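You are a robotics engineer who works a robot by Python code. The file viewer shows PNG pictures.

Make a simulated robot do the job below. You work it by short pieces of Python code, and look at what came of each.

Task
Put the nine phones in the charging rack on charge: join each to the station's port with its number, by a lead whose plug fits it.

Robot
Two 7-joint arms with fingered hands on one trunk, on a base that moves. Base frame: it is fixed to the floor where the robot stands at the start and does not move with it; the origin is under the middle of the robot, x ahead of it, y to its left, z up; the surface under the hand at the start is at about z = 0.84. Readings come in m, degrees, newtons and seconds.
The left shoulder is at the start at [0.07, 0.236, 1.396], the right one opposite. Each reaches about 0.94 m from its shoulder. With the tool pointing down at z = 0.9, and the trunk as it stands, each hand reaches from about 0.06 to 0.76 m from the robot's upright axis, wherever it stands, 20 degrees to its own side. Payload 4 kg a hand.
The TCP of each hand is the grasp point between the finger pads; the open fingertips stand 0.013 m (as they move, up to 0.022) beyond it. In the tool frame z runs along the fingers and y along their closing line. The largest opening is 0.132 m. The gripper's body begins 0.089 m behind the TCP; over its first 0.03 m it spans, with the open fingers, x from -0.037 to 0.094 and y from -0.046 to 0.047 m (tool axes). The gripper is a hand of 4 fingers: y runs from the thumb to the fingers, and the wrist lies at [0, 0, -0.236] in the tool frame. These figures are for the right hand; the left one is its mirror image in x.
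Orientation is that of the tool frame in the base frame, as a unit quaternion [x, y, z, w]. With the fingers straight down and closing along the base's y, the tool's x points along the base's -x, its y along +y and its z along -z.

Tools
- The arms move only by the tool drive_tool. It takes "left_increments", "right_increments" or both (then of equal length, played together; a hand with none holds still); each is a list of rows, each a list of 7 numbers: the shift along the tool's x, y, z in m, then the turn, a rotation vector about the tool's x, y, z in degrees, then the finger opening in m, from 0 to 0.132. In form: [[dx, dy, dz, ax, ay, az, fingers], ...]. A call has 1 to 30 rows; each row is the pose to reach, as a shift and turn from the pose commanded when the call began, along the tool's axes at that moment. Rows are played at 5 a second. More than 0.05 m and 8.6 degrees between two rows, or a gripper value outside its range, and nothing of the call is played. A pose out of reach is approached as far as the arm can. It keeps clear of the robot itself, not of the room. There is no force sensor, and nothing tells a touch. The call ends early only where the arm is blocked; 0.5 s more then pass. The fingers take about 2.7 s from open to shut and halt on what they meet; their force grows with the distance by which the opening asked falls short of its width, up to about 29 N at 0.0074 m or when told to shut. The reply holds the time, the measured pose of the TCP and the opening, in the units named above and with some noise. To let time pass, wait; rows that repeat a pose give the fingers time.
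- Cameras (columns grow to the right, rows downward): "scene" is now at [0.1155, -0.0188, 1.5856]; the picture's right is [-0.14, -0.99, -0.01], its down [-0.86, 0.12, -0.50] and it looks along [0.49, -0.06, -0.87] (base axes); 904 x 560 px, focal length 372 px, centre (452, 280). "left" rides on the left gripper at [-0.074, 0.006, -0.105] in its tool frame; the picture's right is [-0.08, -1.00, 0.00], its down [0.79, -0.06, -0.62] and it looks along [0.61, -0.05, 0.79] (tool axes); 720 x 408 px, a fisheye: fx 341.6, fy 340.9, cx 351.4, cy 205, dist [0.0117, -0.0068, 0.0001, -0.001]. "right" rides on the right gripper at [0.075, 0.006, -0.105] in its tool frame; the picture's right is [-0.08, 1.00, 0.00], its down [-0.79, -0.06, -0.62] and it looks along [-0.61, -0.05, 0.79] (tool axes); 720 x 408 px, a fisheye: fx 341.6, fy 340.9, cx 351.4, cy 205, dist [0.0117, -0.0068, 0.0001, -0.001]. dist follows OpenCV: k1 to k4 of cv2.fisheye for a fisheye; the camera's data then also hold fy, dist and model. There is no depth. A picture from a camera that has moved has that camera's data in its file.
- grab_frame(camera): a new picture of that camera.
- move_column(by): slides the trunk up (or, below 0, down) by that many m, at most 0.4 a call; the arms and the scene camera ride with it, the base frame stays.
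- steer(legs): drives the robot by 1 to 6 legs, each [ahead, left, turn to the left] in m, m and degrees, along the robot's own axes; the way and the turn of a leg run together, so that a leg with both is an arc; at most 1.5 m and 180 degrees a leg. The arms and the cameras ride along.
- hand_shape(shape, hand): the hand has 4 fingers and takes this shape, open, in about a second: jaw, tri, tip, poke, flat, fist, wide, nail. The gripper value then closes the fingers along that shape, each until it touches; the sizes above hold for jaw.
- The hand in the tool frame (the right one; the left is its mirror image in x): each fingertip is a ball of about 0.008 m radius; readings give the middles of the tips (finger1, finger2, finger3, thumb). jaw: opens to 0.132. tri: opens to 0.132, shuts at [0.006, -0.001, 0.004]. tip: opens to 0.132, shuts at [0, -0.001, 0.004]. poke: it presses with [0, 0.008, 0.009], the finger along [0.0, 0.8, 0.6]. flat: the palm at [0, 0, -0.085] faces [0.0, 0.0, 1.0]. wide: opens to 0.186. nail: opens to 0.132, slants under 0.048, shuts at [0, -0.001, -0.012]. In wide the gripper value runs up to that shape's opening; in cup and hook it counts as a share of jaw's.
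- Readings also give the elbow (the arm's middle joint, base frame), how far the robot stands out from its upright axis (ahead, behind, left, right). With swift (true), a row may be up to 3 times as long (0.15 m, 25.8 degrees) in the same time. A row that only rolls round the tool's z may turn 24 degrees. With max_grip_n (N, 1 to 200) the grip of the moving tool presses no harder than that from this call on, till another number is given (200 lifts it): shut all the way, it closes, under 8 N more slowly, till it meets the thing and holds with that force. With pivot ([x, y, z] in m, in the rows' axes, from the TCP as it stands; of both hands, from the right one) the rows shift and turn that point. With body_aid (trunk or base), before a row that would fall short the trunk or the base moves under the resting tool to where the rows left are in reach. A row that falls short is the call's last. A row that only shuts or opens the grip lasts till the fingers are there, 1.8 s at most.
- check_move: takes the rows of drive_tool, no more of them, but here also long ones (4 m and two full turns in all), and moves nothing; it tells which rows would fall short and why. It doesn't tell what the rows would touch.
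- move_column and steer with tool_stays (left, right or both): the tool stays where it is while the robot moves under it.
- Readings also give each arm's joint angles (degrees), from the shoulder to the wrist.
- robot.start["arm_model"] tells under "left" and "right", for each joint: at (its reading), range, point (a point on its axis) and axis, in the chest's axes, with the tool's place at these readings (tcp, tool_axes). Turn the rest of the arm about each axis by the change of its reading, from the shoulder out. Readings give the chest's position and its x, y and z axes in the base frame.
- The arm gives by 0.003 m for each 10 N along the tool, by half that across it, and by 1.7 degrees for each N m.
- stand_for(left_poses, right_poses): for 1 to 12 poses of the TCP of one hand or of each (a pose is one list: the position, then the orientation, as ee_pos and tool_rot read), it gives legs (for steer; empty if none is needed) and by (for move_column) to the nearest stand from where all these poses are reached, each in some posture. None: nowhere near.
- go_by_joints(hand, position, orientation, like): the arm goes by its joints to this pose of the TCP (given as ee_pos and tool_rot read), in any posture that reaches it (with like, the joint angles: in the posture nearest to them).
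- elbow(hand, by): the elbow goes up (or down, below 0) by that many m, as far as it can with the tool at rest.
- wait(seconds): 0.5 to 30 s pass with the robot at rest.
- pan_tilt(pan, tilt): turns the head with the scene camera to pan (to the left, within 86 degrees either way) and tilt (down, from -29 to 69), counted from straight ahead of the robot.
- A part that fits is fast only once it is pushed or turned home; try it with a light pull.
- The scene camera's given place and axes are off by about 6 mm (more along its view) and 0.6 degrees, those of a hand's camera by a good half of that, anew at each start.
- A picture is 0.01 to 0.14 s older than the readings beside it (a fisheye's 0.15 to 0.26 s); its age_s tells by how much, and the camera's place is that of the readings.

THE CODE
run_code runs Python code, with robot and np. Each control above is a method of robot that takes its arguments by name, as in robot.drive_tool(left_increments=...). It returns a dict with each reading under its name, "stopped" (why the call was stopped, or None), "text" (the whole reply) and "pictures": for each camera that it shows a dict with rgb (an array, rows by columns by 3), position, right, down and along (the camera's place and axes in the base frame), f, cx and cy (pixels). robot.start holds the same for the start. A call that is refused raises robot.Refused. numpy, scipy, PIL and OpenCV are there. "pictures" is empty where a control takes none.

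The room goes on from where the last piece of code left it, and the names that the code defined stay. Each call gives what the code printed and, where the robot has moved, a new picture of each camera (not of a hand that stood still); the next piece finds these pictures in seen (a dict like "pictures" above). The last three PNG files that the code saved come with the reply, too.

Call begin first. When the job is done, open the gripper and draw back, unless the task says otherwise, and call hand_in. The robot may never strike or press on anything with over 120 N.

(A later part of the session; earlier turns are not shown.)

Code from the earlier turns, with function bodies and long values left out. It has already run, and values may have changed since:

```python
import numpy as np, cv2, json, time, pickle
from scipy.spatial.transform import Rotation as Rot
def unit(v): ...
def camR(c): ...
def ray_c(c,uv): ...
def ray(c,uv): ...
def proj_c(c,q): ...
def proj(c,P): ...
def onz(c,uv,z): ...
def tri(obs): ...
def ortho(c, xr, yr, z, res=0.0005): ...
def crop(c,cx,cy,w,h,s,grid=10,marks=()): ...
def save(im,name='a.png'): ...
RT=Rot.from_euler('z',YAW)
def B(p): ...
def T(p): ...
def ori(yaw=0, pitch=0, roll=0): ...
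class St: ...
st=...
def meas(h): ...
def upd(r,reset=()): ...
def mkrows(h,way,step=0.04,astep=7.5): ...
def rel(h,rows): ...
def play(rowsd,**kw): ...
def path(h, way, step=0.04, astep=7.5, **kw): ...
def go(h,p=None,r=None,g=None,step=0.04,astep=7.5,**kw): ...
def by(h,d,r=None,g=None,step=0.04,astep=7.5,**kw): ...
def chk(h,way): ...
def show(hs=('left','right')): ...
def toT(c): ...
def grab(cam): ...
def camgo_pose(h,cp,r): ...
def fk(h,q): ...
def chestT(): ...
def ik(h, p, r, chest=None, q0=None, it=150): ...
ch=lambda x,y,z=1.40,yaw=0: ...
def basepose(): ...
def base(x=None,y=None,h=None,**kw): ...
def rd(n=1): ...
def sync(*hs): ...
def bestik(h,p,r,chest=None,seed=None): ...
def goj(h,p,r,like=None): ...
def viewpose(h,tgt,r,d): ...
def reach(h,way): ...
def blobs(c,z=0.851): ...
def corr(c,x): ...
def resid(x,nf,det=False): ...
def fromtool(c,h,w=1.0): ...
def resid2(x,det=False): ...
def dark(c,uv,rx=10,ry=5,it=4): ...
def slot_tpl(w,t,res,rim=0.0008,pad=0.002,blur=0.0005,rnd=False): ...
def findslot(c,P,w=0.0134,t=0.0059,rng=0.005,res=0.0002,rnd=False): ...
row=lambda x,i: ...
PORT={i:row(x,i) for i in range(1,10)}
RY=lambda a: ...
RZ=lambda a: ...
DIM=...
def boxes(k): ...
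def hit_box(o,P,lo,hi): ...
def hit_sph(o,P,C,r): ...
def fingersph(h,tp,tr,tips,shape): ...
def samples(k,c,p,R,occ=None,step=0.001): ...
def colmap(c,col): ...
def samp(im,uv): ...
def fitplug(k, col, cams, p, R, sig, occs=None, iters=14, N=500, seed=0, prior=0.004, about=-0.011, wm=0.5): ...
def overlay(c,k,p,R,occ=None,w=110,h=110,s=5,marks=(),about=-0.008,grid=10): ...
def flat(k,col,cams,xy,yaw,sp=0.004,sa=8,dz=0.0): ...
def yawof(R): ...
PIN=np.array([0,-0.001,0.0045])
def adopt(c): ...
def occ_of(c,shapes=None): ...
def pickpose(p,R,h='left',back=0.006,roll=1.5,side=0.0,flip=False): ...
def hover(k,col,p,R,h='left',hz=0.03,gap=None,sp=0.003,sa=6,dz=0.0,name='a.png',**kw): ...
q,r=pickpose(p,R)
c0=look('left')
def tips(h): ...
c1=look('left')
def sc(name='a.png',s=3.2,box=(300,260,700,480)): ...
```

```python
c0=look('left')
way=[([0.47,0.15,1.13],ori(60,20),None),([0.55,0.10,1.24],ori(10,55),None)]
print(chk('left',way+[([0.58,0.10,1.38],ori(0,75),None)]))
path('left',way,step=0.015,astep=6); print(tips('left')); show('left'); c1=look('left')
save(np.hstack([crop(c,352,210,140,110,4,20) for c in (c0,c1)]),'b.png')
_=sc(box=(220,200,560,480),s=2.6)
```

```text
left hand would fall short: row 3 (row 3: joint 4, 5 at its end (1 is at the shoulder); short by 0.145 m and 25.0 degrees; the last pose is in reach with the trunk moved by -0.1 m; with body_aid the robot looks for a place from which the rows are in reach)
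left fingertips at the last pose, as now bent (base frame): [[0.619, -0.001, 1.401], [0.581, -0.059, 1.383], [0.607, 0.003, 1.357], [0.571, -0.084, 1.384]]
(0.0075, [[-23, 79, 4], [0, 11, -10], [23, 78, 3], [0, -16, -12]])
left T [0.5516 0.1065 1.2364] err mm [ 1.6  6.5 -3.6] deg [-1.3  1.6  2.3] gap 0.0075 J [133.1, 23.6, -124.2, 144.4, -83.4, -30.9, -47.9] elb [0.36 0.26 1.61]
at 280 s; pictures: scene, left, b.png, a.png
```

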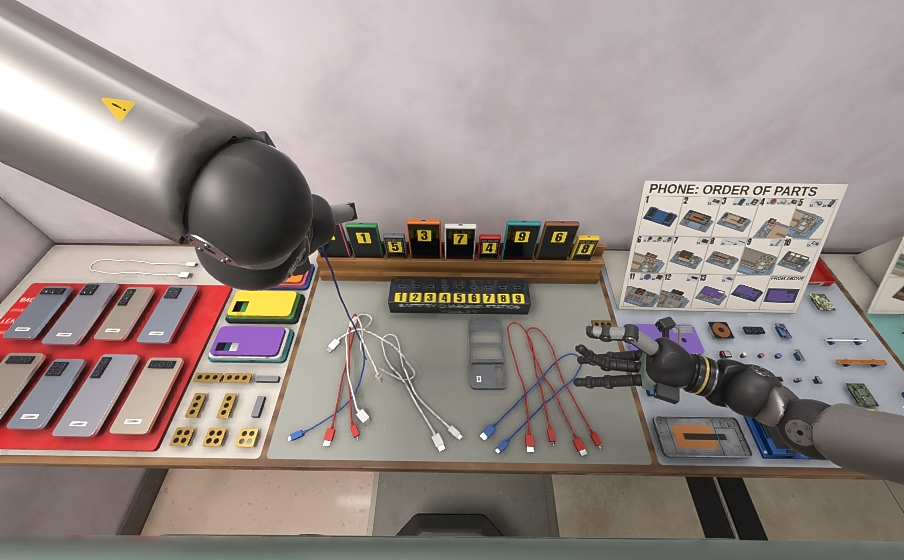

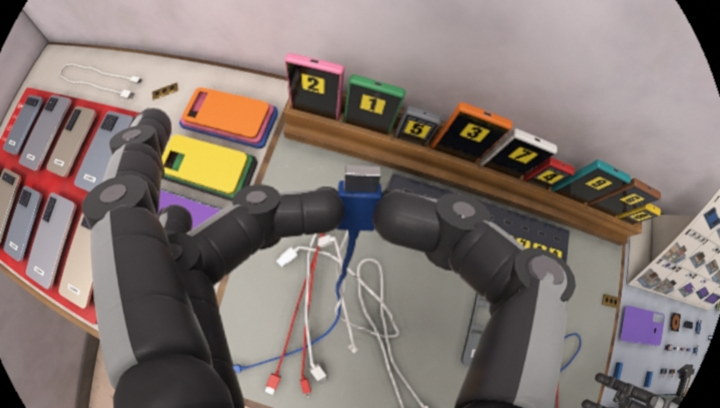

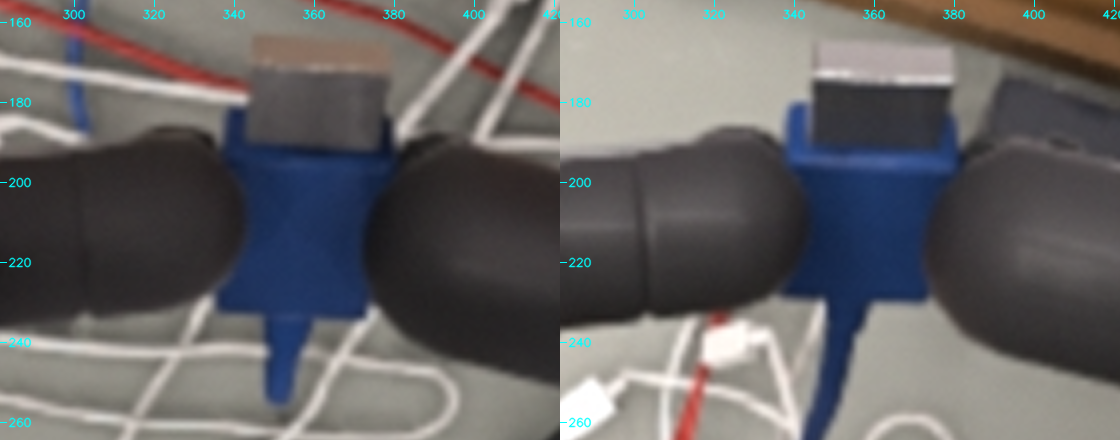

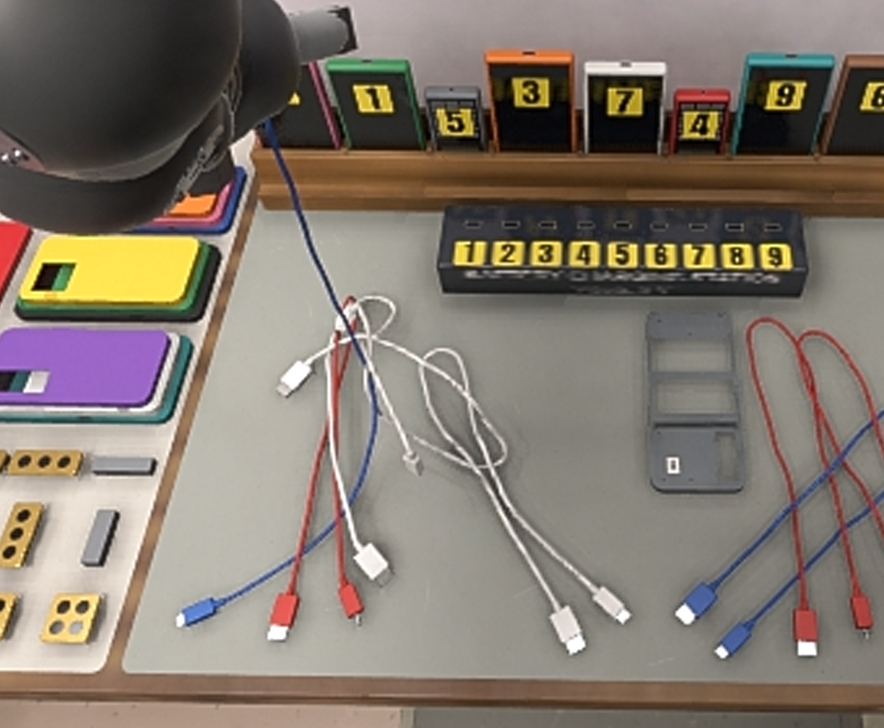

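```python
src=r'''
def recv_pose(p,R,back=0.016,al=30):
    # right hand: thumb on the plug's upper face, plug axis al degrees off the tool z
    a=R.apply([1,0,0]); n=R.apply([0,0,1]); n=n if n[2]>0 else -n
    y=-n; s=np.cross(y,a); z=np.cos(np.radians(al))*a-np.sin(np.radians(al))*s; x=np.cross(y,z)
    r=Rot.from_matrix(np.c_[x,y,z]); return p-back*a-r.apply(PIN),RT*r
def inleft(k,c,back=0.006,droop=0):
    Rl=Rot.from_matrix(np.array([[-1,0,0],[0,1,0],[0,0,-1.]]).T)*Rot.from_euler('y',-droop,degrees=True)
    yc=(c['tips']['left'][1][1]+c['tips']['left'][3][1])/2+0.001
    return c['tp']+c['tr'].apply(np.array([0,yc,-0.0065])+Rl.apply([back,0,0])),c['tr']*Rl
def multi(k,col,cams,p,R,sig,n=3,**kw):
    oc=[occ_of(c) for c in cams]
    return max((fitplug(k,col,cams,p,R,sig,oc,seed=s,**kw) for s in range(n)),key=lambda t:t[2])
def ypr(R): return np.round(R.as_euler('ZYX',degrees=True),1)
'''
open('lib10.py','w').write(src); exec(src)
sync(); HO=np.array([0.55,0.05,1.05]); ya=40
path('left',[([0.56,0.08,1.15],ori(25,30),None),(HO,ori(ya,0),None)],step=0.02); 
cl=look('left'); p,R=inleft('A',cl)
p,R,s=multi('A','blue',[cl],p,R,[.002,.001,.0015,.08,.25,.08],about=-0.006); print(p,ypr(R),s)
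pR,rR=recv_pose(p,R); zR=T(rR.apply([0,0,1]))
print(chk('right',[(pR-0.08*zR,rR),(pR,rR)])); show()
save(overlay(cl,'A',p,R,occ_of(cl)))
```

```text
[0.5546 0.0516 1.0569] [ 40.4 -24.3   0.1] 0.43439981217231277
every row is in reach
right fingertips at the last pose, as now bent (base frame): [[0.577, -0.128, 0.956], [0.541, -0.113, 1.026], [0.543, -0.099, 0.947], [0.518, -0.123, 1.079]]
left T [0.5482 0.0492 1.0493] err mm [-1.8 -0.8 -0.7] deg [ 0.1  0.1 -0.2] gap 0.0075 J [107.7, 26.3, -121.7, 103.5, -63.5, 9.9, -64.4] elb [0.42 0.28 1.48]
right T [ 0.451  -0.3139  1.0534] err mm [-0.8 -0.7 -0.3] deg [0. 0. 0.] gap 0.0403 J [37.6, 77.7, -94.9, 103.1, 27.7, 50.0, -123.6] elb [ 0.16 -0.65  1.31]
at 284 s; pictures: scene, left, a.png
```

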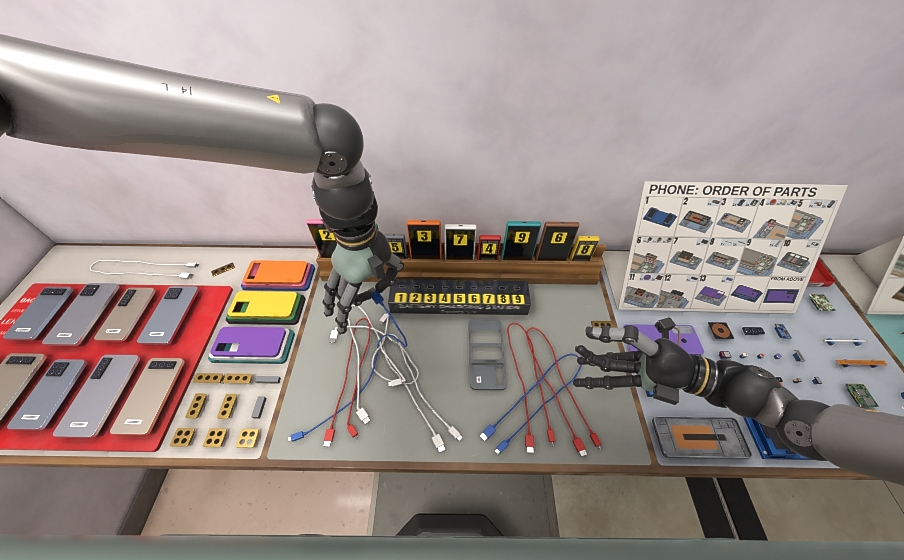

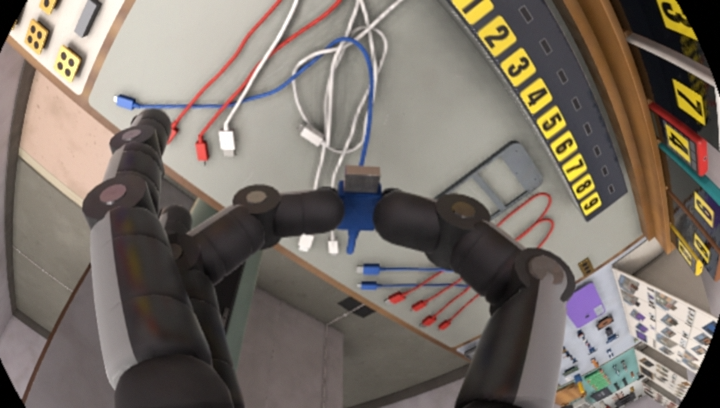

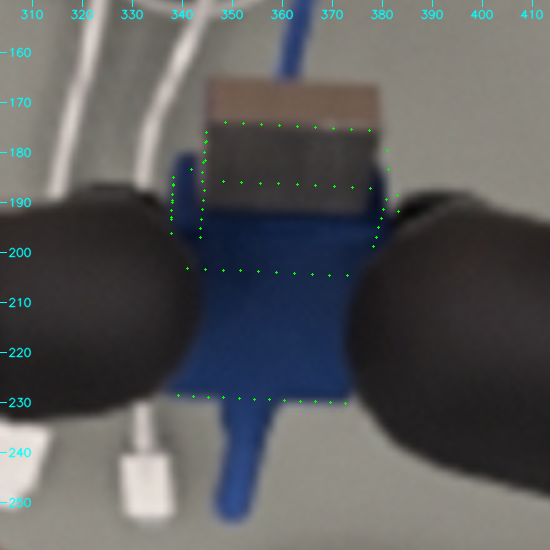

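```python
p,R=inleft('A',cl,droop=8); pR,rR=recv_pose(p,R); zR=T(rR.apply([0,0,1]))
sync('right'); go('right',pR-0.15*zR,rR); sync('right'); go('right',pR-0.06*zR,rR,step=0.02)
cl=look('left'); cr=grab('right'); p,R=inleft('A',cl,droop=12)
p,R,s=multi('A','blue',[cl,cr],p,R,[.002,.001,.002,.08,.15,.08],about=-0.006); print(p,ypr(R),s)
save(np.hstack([overlay(c,'A',p,R,occ_of(c),w=130,h=130) for c in (cl,cr)]))
```

```text
[0.5548 0.0536 1.0512] [ 35.7 -11.9   0. ] 1.4796490915140939
at 288 s; pictures: scene, right, a.png
```

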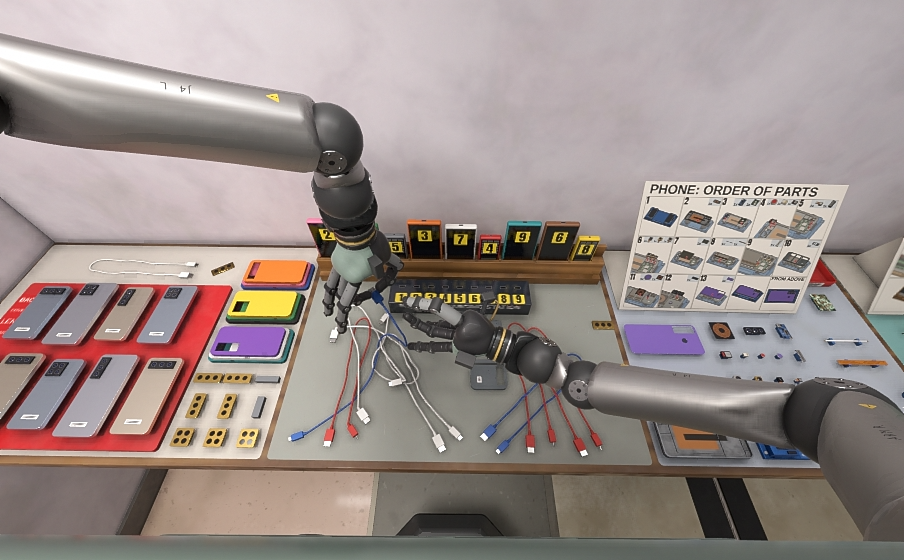

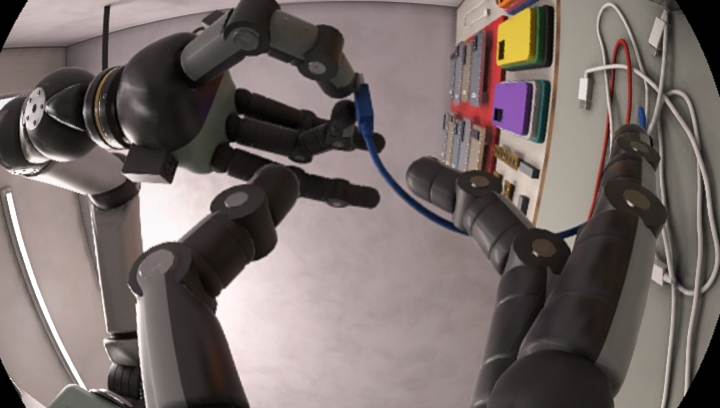

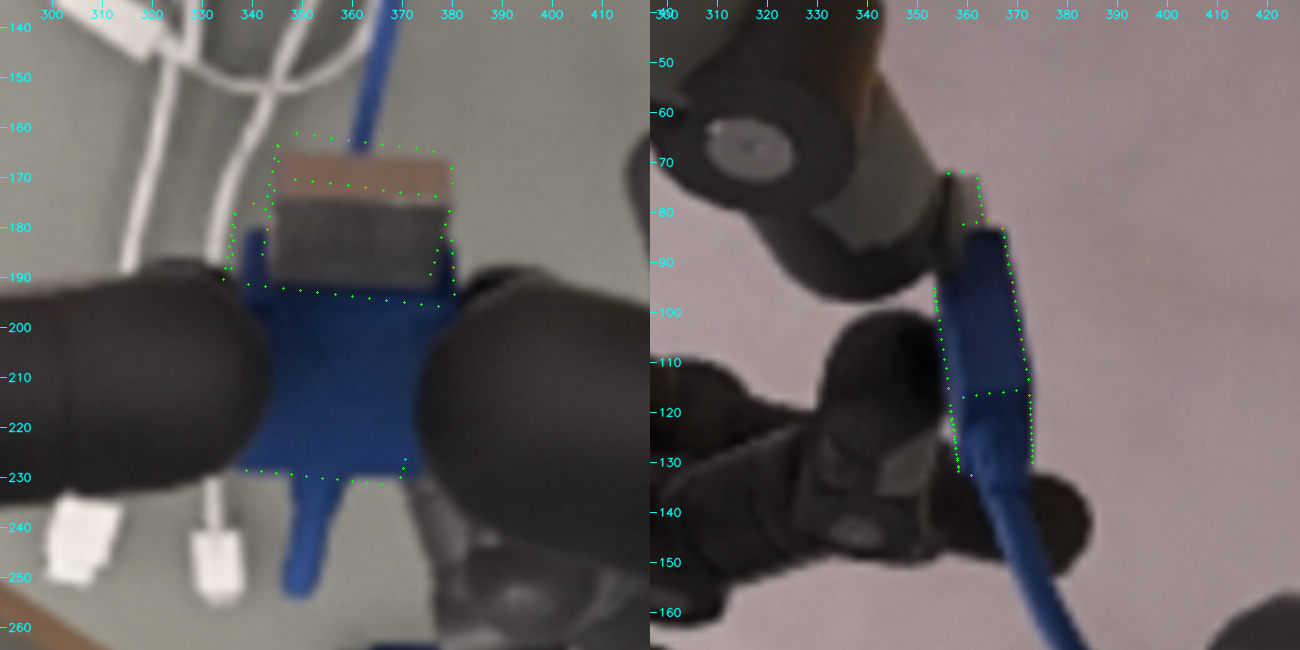

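```python
tp,tr=cl['tp'],cl['tr']; print('plug in left',tr.inv().apply(p-tp)*1000)
LB=tp+tr.apply(cl['tips']['left'][[1,3]])
for back in (0.015,0.017,0.018,0.019):
    th=p+R.apply([-back,0,0.004+0.009]); print(back,np.linalg.norm(LB-th,axis=1)*1000)
adopt(cr); pR,rR=recv_pose(p,R,back=0.018); zR=T(rR.apply([0,0,1]))
go('right',pR-0.04*zR,rR,0.03); go('right',pR,rR,step=0.01)
cl=look('left'); cr=grab('right')
p,R,s=multi('A','blue',[cl,cr],p,R,[.001,.001,.001,.05,.08,.05],about=-0.006); print(p,ypr(R),s)
print('pinch in plug',R.inv().apply(cr['tp']+cr['tr'].apply(PIN)-p)*1000)
save(np.hstack([overlay(c,'A',p,R,occ_of(c),w=150,h=150,s=4) for c in (cl,cr)]))
```

```text
plug in left [-6.9101 -1.8375 -3.18  ]
0.015 [15.7887 18.931 ]
0.017 [16.9241 20.1849]
0.018 [17.5498 20.8556]
0.019 [18.209  21.5517]
[0.5546 0.053  1.0512] [ 40.2 -13.1   0.1] 1.5605704062631054
pinch in plug [-18.2533   0.1401  -0.4917]
at 291 s; pictures: scene, right, a.png
```

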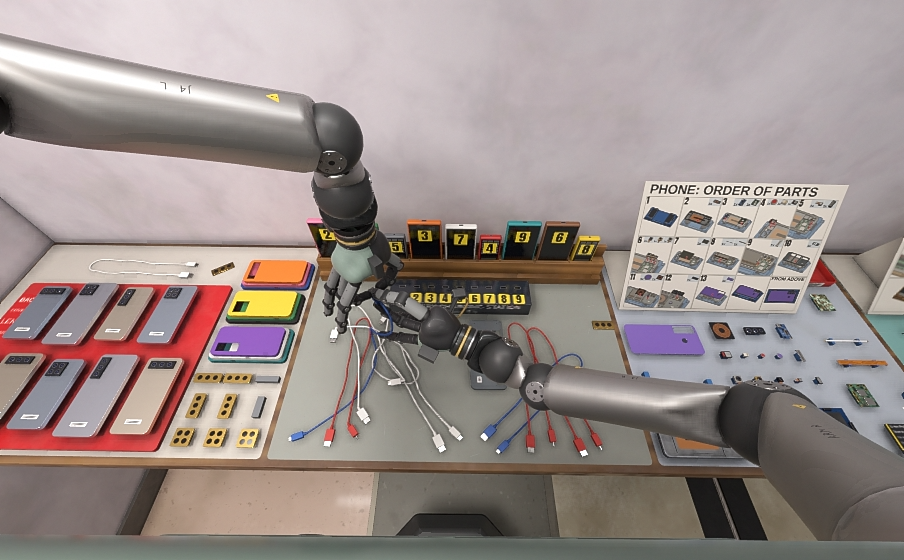

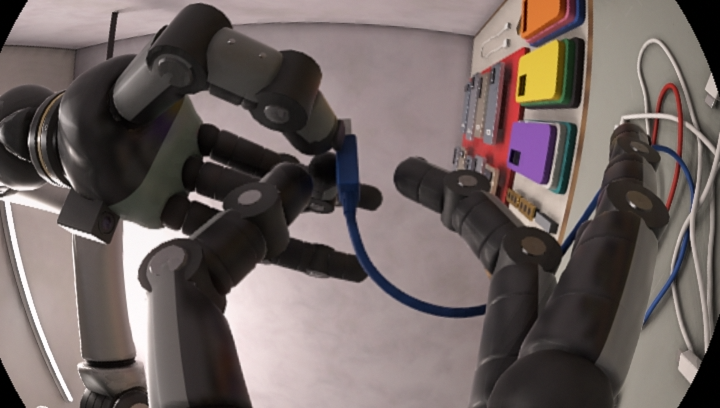

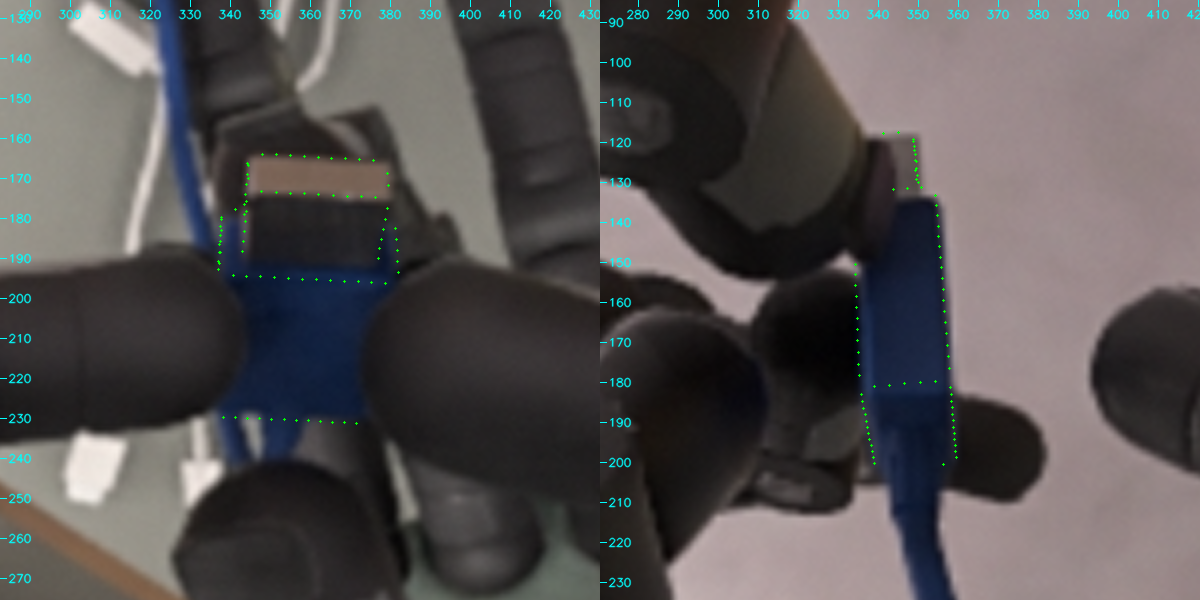

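```python
PIN=np.array([0,0.0002,0.0045])
yR=T(st.cmd['right'][1].apply([0,1,0])); by('right',-0.001*yR,g=0.016)
go('right',g=0.0,max_grip_n=10); rd(); print(tips('right'),tips('left')); c0=look('right')
go('left',g=0.034); rd(); c1=look('right'); print(tips('right'))
by('left',0.03*R.apply([1,0,0])+[0,0,0.0],step=0.01); c2=look('right'); print(tips('right'))
save(np.hstack([crop(c,350,175,110,130,4,20) for c in (c0,c1,c2)]))
```

```text
(0.0024, [[23, 88, -1], [0, 9, 5], [-23, 87, 0], [0, -10, 4]]) (0.0075, [[-23, 79, 4], [0, 11, -10], [23, 78, 3], [0, -16, -12]])
(0.0023, [[23, 79, 4], [0, 9, 5], [-24, 80, 3], [0, -10, 4]])
(0.0023, [[23, 79, 4], [0, 9, 5], [-24, 80, 3], [0, -10, 4]])
at 300 s; pictures: scene, right, left, a.png
```

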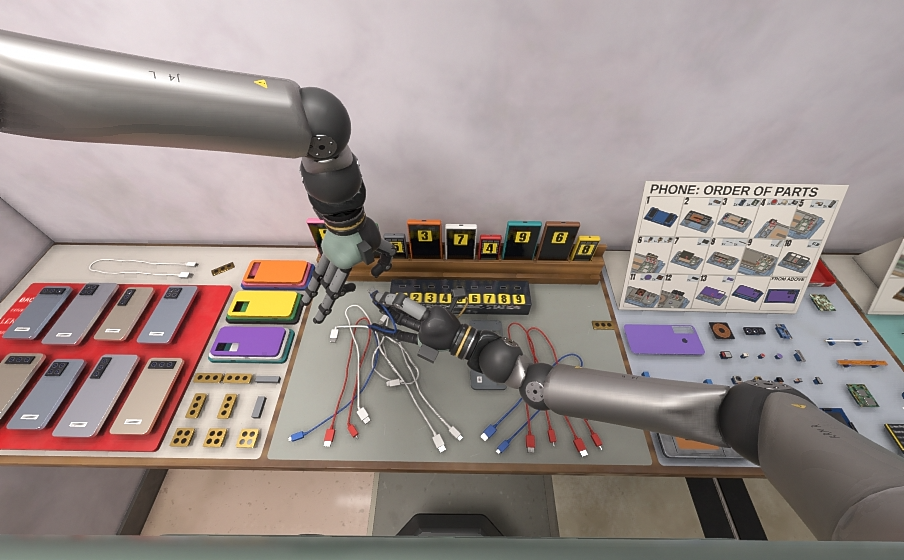

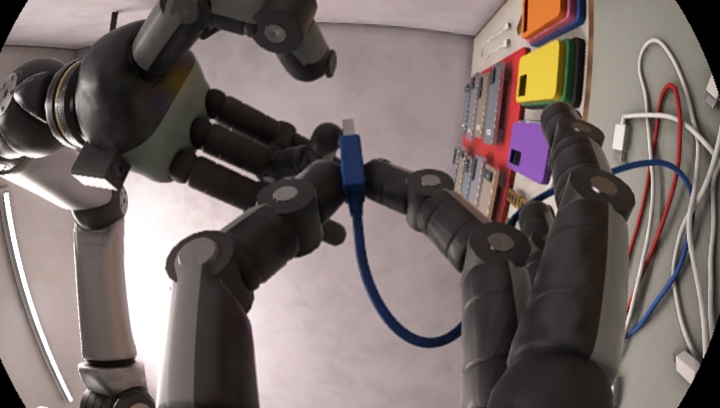

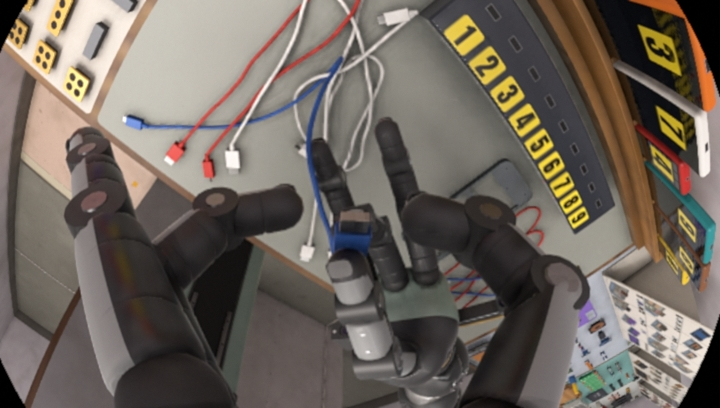

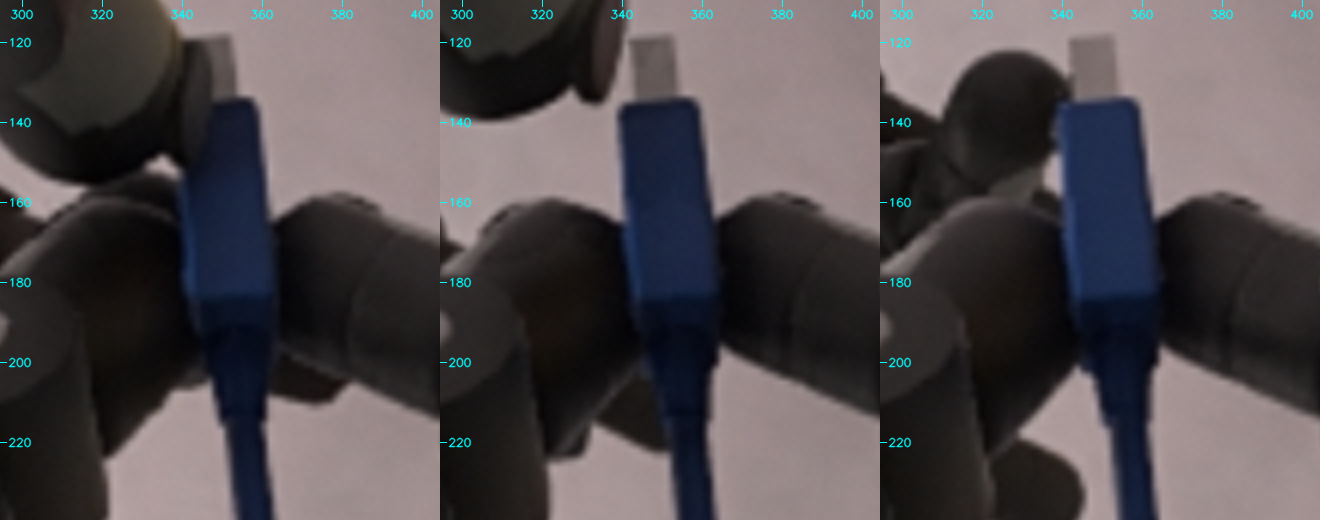

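```python
sync('left'); by('left',[0.0,0.08,0.05]); go('left',[0.50,0.28,1.08],ori(100,0))
upd(robot.hand_shape(shape='jaw',hand='left')); st.g['left']=0.132; go('left',g=0.06)
# plug pose in the right tool frame
PL=(cr['tr'].inv().apply(p-cr['tp']),cr['tr'].inv()*R); print(PL[0]*1000,PL[1].as_matrix())
sync('right'); way=[([0.58,0.03,1.03],ori(100,30),None)]
print(chk('right',way))
path('right',way,step=0.02,astep=6); show()
```

```text
[ 7.9947 -1.9344 20.8907] [[ 0.431  -0.9024  0.0036]
 [-0.0244 -0.0156 -0.9996]
 [ 0.902   0.4307 -0.0287]]
every row is in reach
right fingertips at the last pose, as now bent (base frame): [[0.483, -0.15, 1.015], [0.555, -0.138, 1.026], [0.487, -0.111, 1.039], [0.574, -0.141, 1.027]]
left T [0.5002 0.2796 1.0795] err mm [ 0.2 -0.4 -0.5] deg [ 0.1  0.2 -0.1] gap 0.0604 J [118.0, 61.9, -127.3, 112.7, -74.1, 7.0, -31.9] elb [0.28 0.44 1.47]
right T [0.5795 0.0286 1.0294] err mm [-0.5 -1.4 -0.6] deg [-0.2 -0.1  0.1] gap 0.0018 J [72.3, 9.6, -77.4, 71.9, -70.8, 0.4, -43.7] elb [ 0.43 -0.35  1.3 ]
at 312 s; pictures: scene, right, left
```

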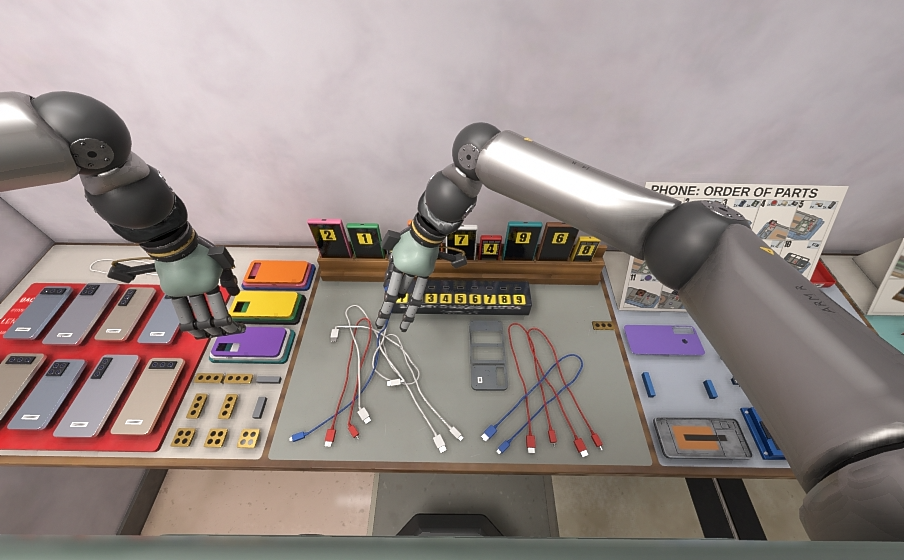

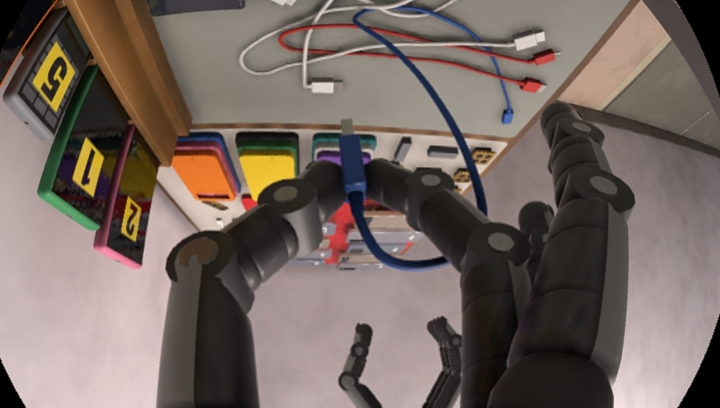

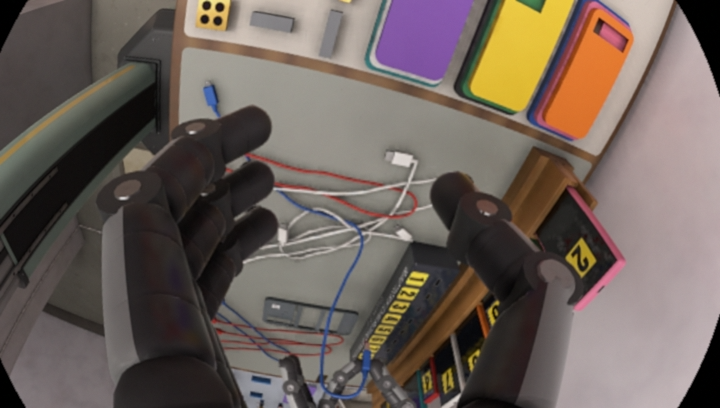

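```python
src=r'''
RPORT=Rot.from_euler('z',-1.2,degrees=True)*Rot.from_euler('y',90,degrees=True)
def toolfor(p,R,PL):
    r=R*PL[1].inv(); return np.asarray(p)-r.apply(PL[0]),RT*r
def plugnow(c,PL): return c['tp']+c['tr'].apply(PL[0]),c['tr']*PL[1]
def shiftcam(c,d): c=dict(c); c['position']=c['position']+d; c['tp']=c['tp']+d; return c
def slotline(c,P,w=0.0134,t=0.0059,R=RPORT):
    return proj(c,P+R.apply(np.array([[0,-w/2,-t/2],[0,w/2,-t/2],[0,w/2,t/2],[0,-w/2,t/2],[0,-w/2,-t/2]])))
def tips(h): return (st.r[h+'_finger_gap'],np.round(np.array(st.r[h+'_fingertips'])*1000).astype(int).tolist())
def sc(name='a.png',s=3.2,box=(300,260,700,480)):
    c=grab('scene'); x0,y0,x1,y1=box; save(crop(c,(x0+x1)/2,(y0+y1)/2,x1-x0,y1-y0,s,0),name); return c
'''
open('lib11.py','w').write(src); exec(src)
print(base(0.10,0.12,0,tool_stays='both')); show()
q,r=toolfor(PORT[1]+[0,0,0.009+0.015],RPORT,PL)
path('right',[(q+[0,0,0.04],r,None),(q,r,None)],step=0.02,max_grip_n=15)
rl=ori(135,-18); pl=viewpose('left',PORT[1]+[0,0,0.012],rl,0.21); print(pl, chk('left',[(pl+[0,0.05,0.08],rl),(pl,rl)]))
path('left',[(pl+[0,0.05,0.06],rl,None)]); show()
```

```text
[ 0.105   0.1167 -0.5   ]
left T [0.5004 0.2761 1.0809] err mm [0. 0. 0.] deg [0. 0. 0.] gap 0.0604 J [112.2, 37.3, -117.3, 130.8, -68.8, 4.8, 10.6] elb [0.46 0.53 1.5 ]
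right T [0.5779 0.0258 1.0293] err mm [0. 0. 0.] deg [0. 0. 0.] gap 0.0018 J [64.5, 43.8, -71.1, 104.3, -73.4, 3.3, -45.1] elb [ 0.42 -0.34  1.29]
[0.6371 0.0738 0.9404] every row is in reach
left fingertips at the last pose, as now bent (base frame): [[0.589, -0.115, 0.928], [0.599, -0.134, 0.935], [0.609, -0.154, 0.942], [0.668, -0.097, 0.936]]
left T [0.6372 0.1242 1.0016] err mm [0.1 0.4 1.2] deg [0.3 0.5 0.3] gap 0.0604 J [93.9, 21.5, -112.8, 102.7, -53.7, -11.4, 34.6] elb [0.51 0.45 1.41]
right T [0.6901 0.0257 0.9357] err mm [1.4 1.1 1.4] deg [ 0.1 -0.   0. ] gap 0.0024 J [66.5, 29.3, -80.7, 71.5, -65.7, 2.6, -53.2] elb [ 0.46 -0.27  1.27]
at 322 s; pictures: scene, right, left
```

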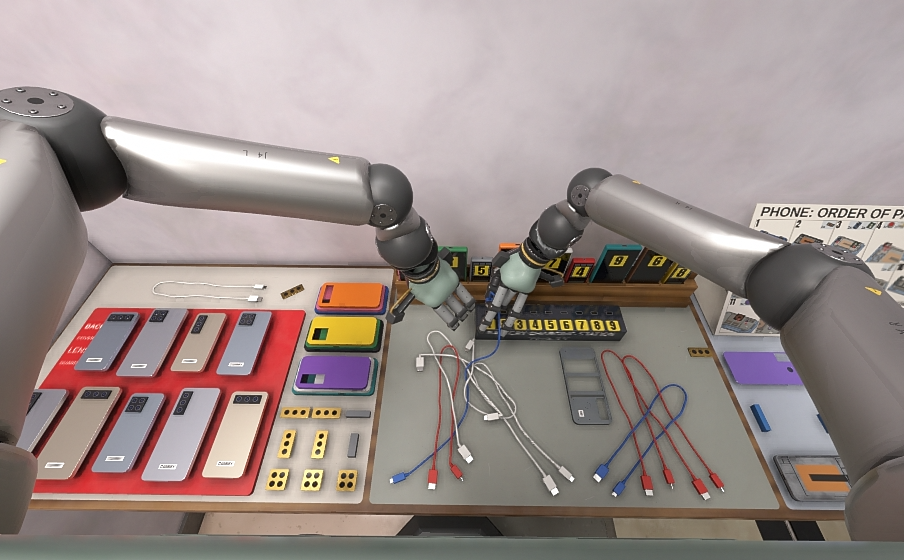

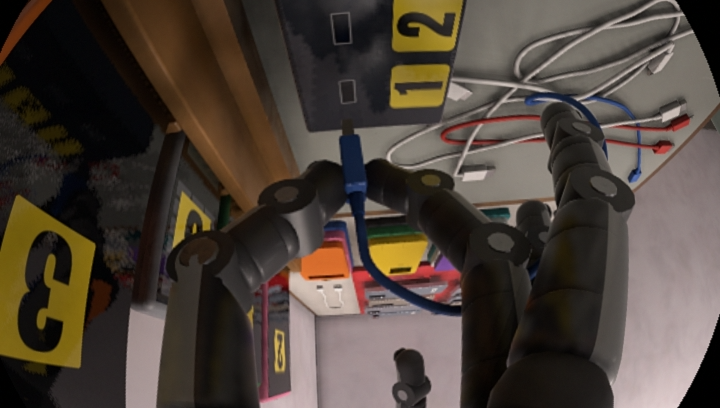

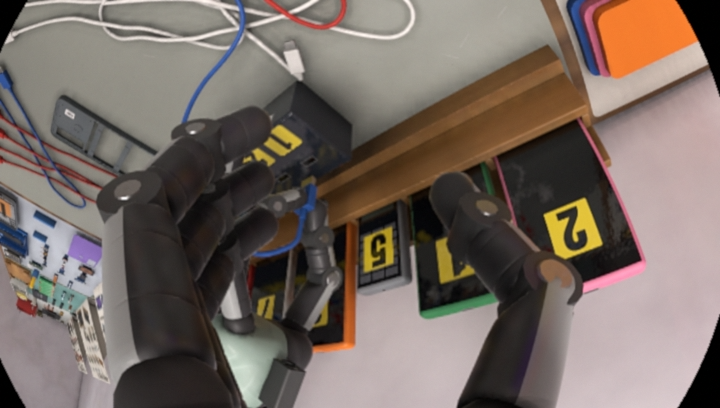

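```python
src=r'''
def onplane(c,uv,p0,n):
    d=ray(c,uv); o=np.asarray(c['position']); return o+d*((p0-o)@n)/(d@n)
SLOT={'A':(0.0134,0.0059),'C':(0.0097,0.0039),'M':(0.0083,0.0034),'P':(0.0034,0.0034)}
def measure(k,col,P,PL,sig=(.001,.001,.001,.04,.03,.05),name='a.png',refs=None,use=('left','right'),wlo=None,n=2):
    rd(); cams=[grab(h) for h in ('left','right')]; w,t=SLOT[k]; out=[]
    for c in cams:
        ds=[]
        for Pq in (refs or [P]):
            Q,s=(findslot(c,Pq,w,t,rng=0.003) if k=='A' else findsock(c,Pq,k))
            if s>0.65: ds.append(Pq-Q)
        d=np.median(ds,0) if ds else np.zeros(3); print(c['name'],'shift',np.round(d*1000,1),len(ds),end='; ')
        c=shiftcam(c,d); out.append(c)
        if wlo: c['wlo']=wlo
    cl,cr=out; p,R=plugnow(cr,PL)
    p,R,s=multi(k,col,[c for c in out if c['name'] in use],p,R,sig,n=n,about=-0.008)
    tip=p+R.apply([DIM[k]['l'],0,0]); e=T(np.zeros(3))+(R*RPORT.inv()).as_rotvec(degrees=True)
    print('score %.2f'%s,'tip-port mm',np.round((tip-P)*1000,2),'rot err',np.round(e,1))
    if name: save(np.hstack([overlay(c,k,p,R,occ_of(c),w=ww,h=ww,s=600/ww,marks=[slotline(c,P,w,t)],about=0.002) for c,ww in ((cl,100),(cr,120))]),name)
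    st.cl,st.cr=cl,cr
    return p,R,(cr['tr'].inv().apply(p-cr['tp']),cr['tr'].inv()*R)
'''
open('lib12.py','w').write(src); exec(src)
go('left',pl+[-0.005,0.012,0.008],rl,step=0.02); 
p,R,PL2=measure('A','blue',PORT[1],PL,sig=(.002,.002,.0015,.05,.05,.1),refs=[PORT[1],PORT[2]])
print(PL2[0]*1000); save(crop(st.cl,350,260,260,280,3,20),'b.png')
```

```text
left shift [ 2.6 -2.   0. ] 2; right shift [1.8 2.8 0. ] 2; score 1.59 tip-port mm [ 0.02 -3.6  15.58] rot err [ 4.8 -3.7  1.4]
[ 8.9444  0.2978 15.1443]
at 323 s; pictures: scene, right, left, a.png, b.png
```

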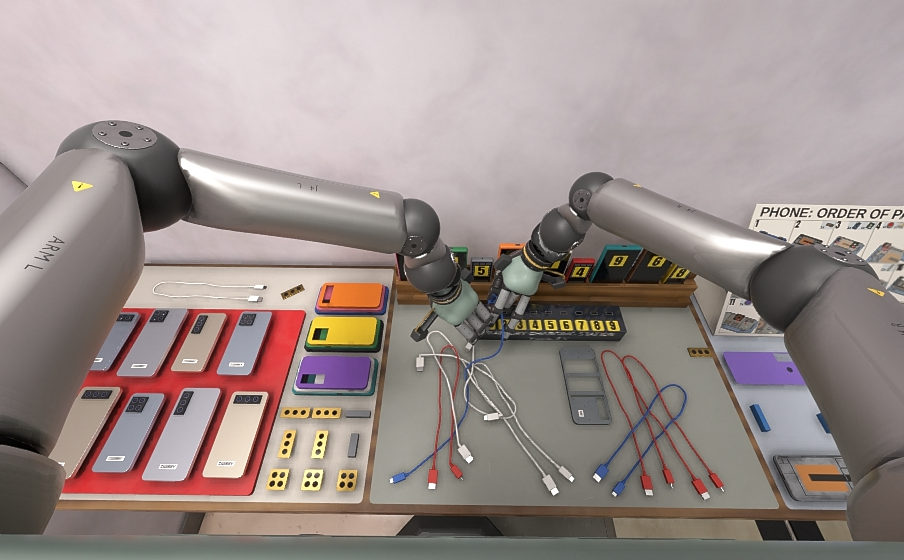

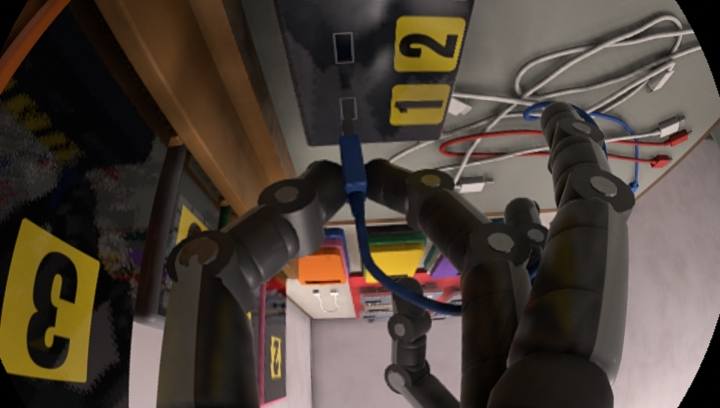

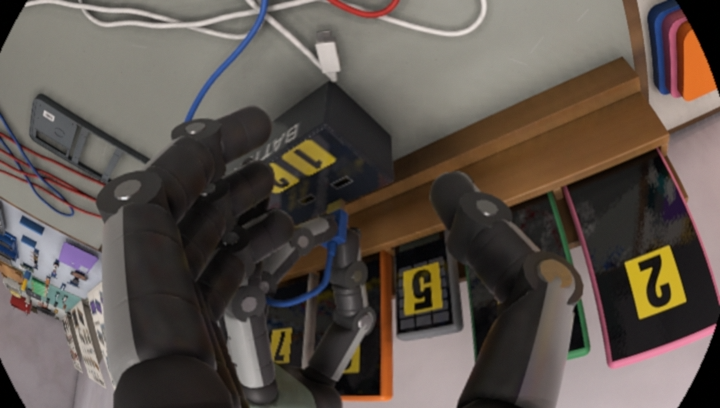

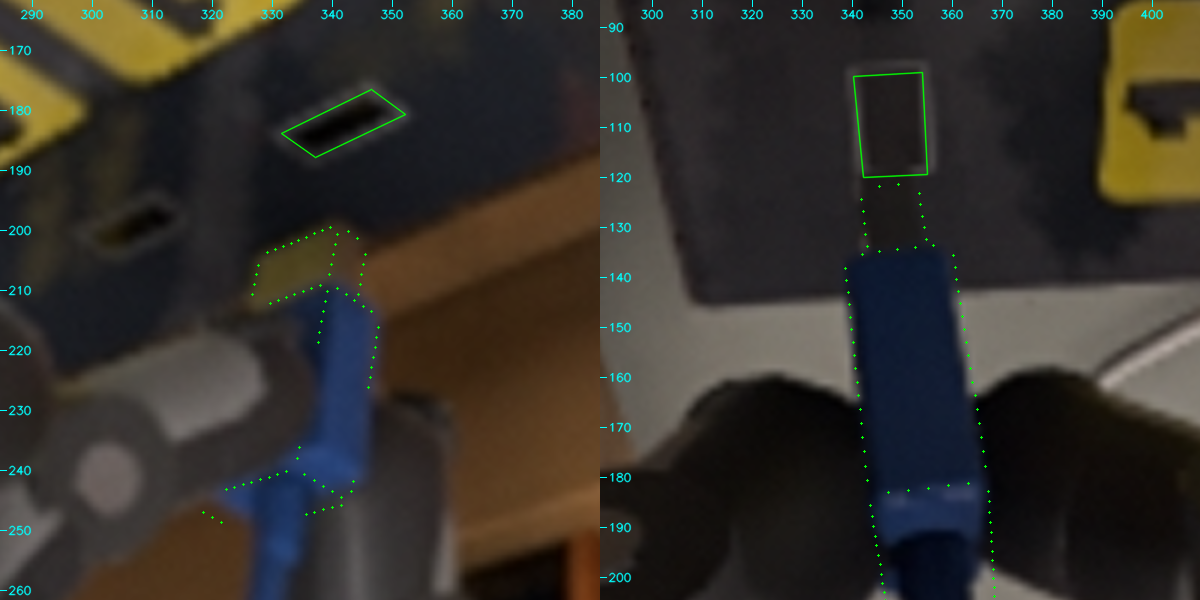

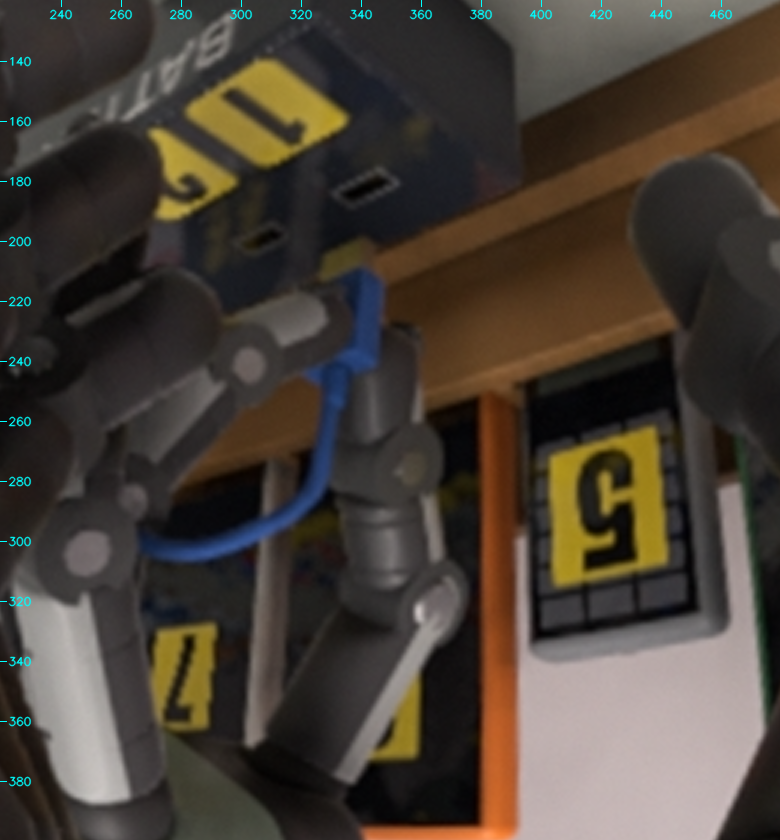

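```python
show(); print(tips('right'),tips('left'),st.r['chest position'],st.r['chest axes'])
cl,cr=st.cl,st.cr
TL=cl['tool']['left']; TR=cl['tool']['right']
print(TL[0]+TL[1].apply(cl['tips']['left'])); print(TR[0]+TR[1].apply(cl['tips']['right']))
k=onplane(cl,(372,322),cr['tp'],cr['tr'].apply([1,0,0])); print('knuckle',k,cr['tr'].inv().apply(k-cr['tp']))
by('left',[-0.005,0.025,0.012],step=0.01); rd(); show(); print(tips('right'),st.r['chest position'],st.r['chest axes'])
```

```text
left T [0.6339 0.0866 0.9543] err mm [1.7 0.8 5.9] deg [-0.8 -0.2 -0. ] gap 0.059 J [88.7, 15.1, -115.4, 96.3, -48.8, -14.7, 33.7] elb [0.52 0.41 1.38]
right T [0.6889 0.0217 0.9304] err mm [ 0.1 -3.  -3.9] deg [-0.3 -1.   0.9] gap 0.0024 J [66.4, 29.9, -81.9, 71.8, -64.5, 2.5, -54.5] elb [ 0.46 -0.27  1.28]
(0.0024, [[23, 79, 4], [0, 9, 5], [-23, 73, 6], [0, -10, 3]]) (0.059, [[-23, 38, 5], [0, 38, 5], [23, 32, 4], [0, -40, 4]]) [0.1374, 0.0799, 1.3991] [[0.9526, -0.3042, -0.0043], [0.3042, 0.9526, 0.0007], [0.0039, -0.0019, 1.0]]
[[0.5929 0.0739 0.9428]
 [0.6083 0.0587 0.9503]
 [0.6273 0.0479 0.9585]
 [0.6632 0.1141 0.9503]]
[[0.6097 0.0014 0.9173]
 [0.6798 0.0239 0.9257]
 [0.6159 0.0444 0.9357]
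 [0.6987 0.0229 0.9275]]
knuckle [0.7493 0.0061 0.9682] [ 0.     -0.0589 -0.0427]
left T [0.6276 0.1109 0.9618] err mm [0.5 0.1 1.4] deg [ 0.1 -0.1  0.1] gap 0.0606 J [89.9, 18.6, -115.5, 100.2, -49.9, -15.3, 33.8] elb [0.52 0.43 1.39]
right T [0.6889 0.0259 0.9356] err mm [0.2 1.2 1.3] deg [ 0.2 -0.2 -0.1] gap 0.0024 J [66.8, 29.3, -81.5, 71.4, -65.2, 3.0, -53.0] elb [ 0.46 -0.27  1.28]
(0.0024, [[23, 79, 4], [0, 9, 5], [-23, 78, 3], [0, -10, 3]]) [0.1375, 0.0803, 1.3991] [[0.9526, -0.3042, -0.0042], [0.3042, 0.9526, 0.0004], [0.0039, -0.0017, 1.0]]
at 326 s; pictures: scene, right, left
```

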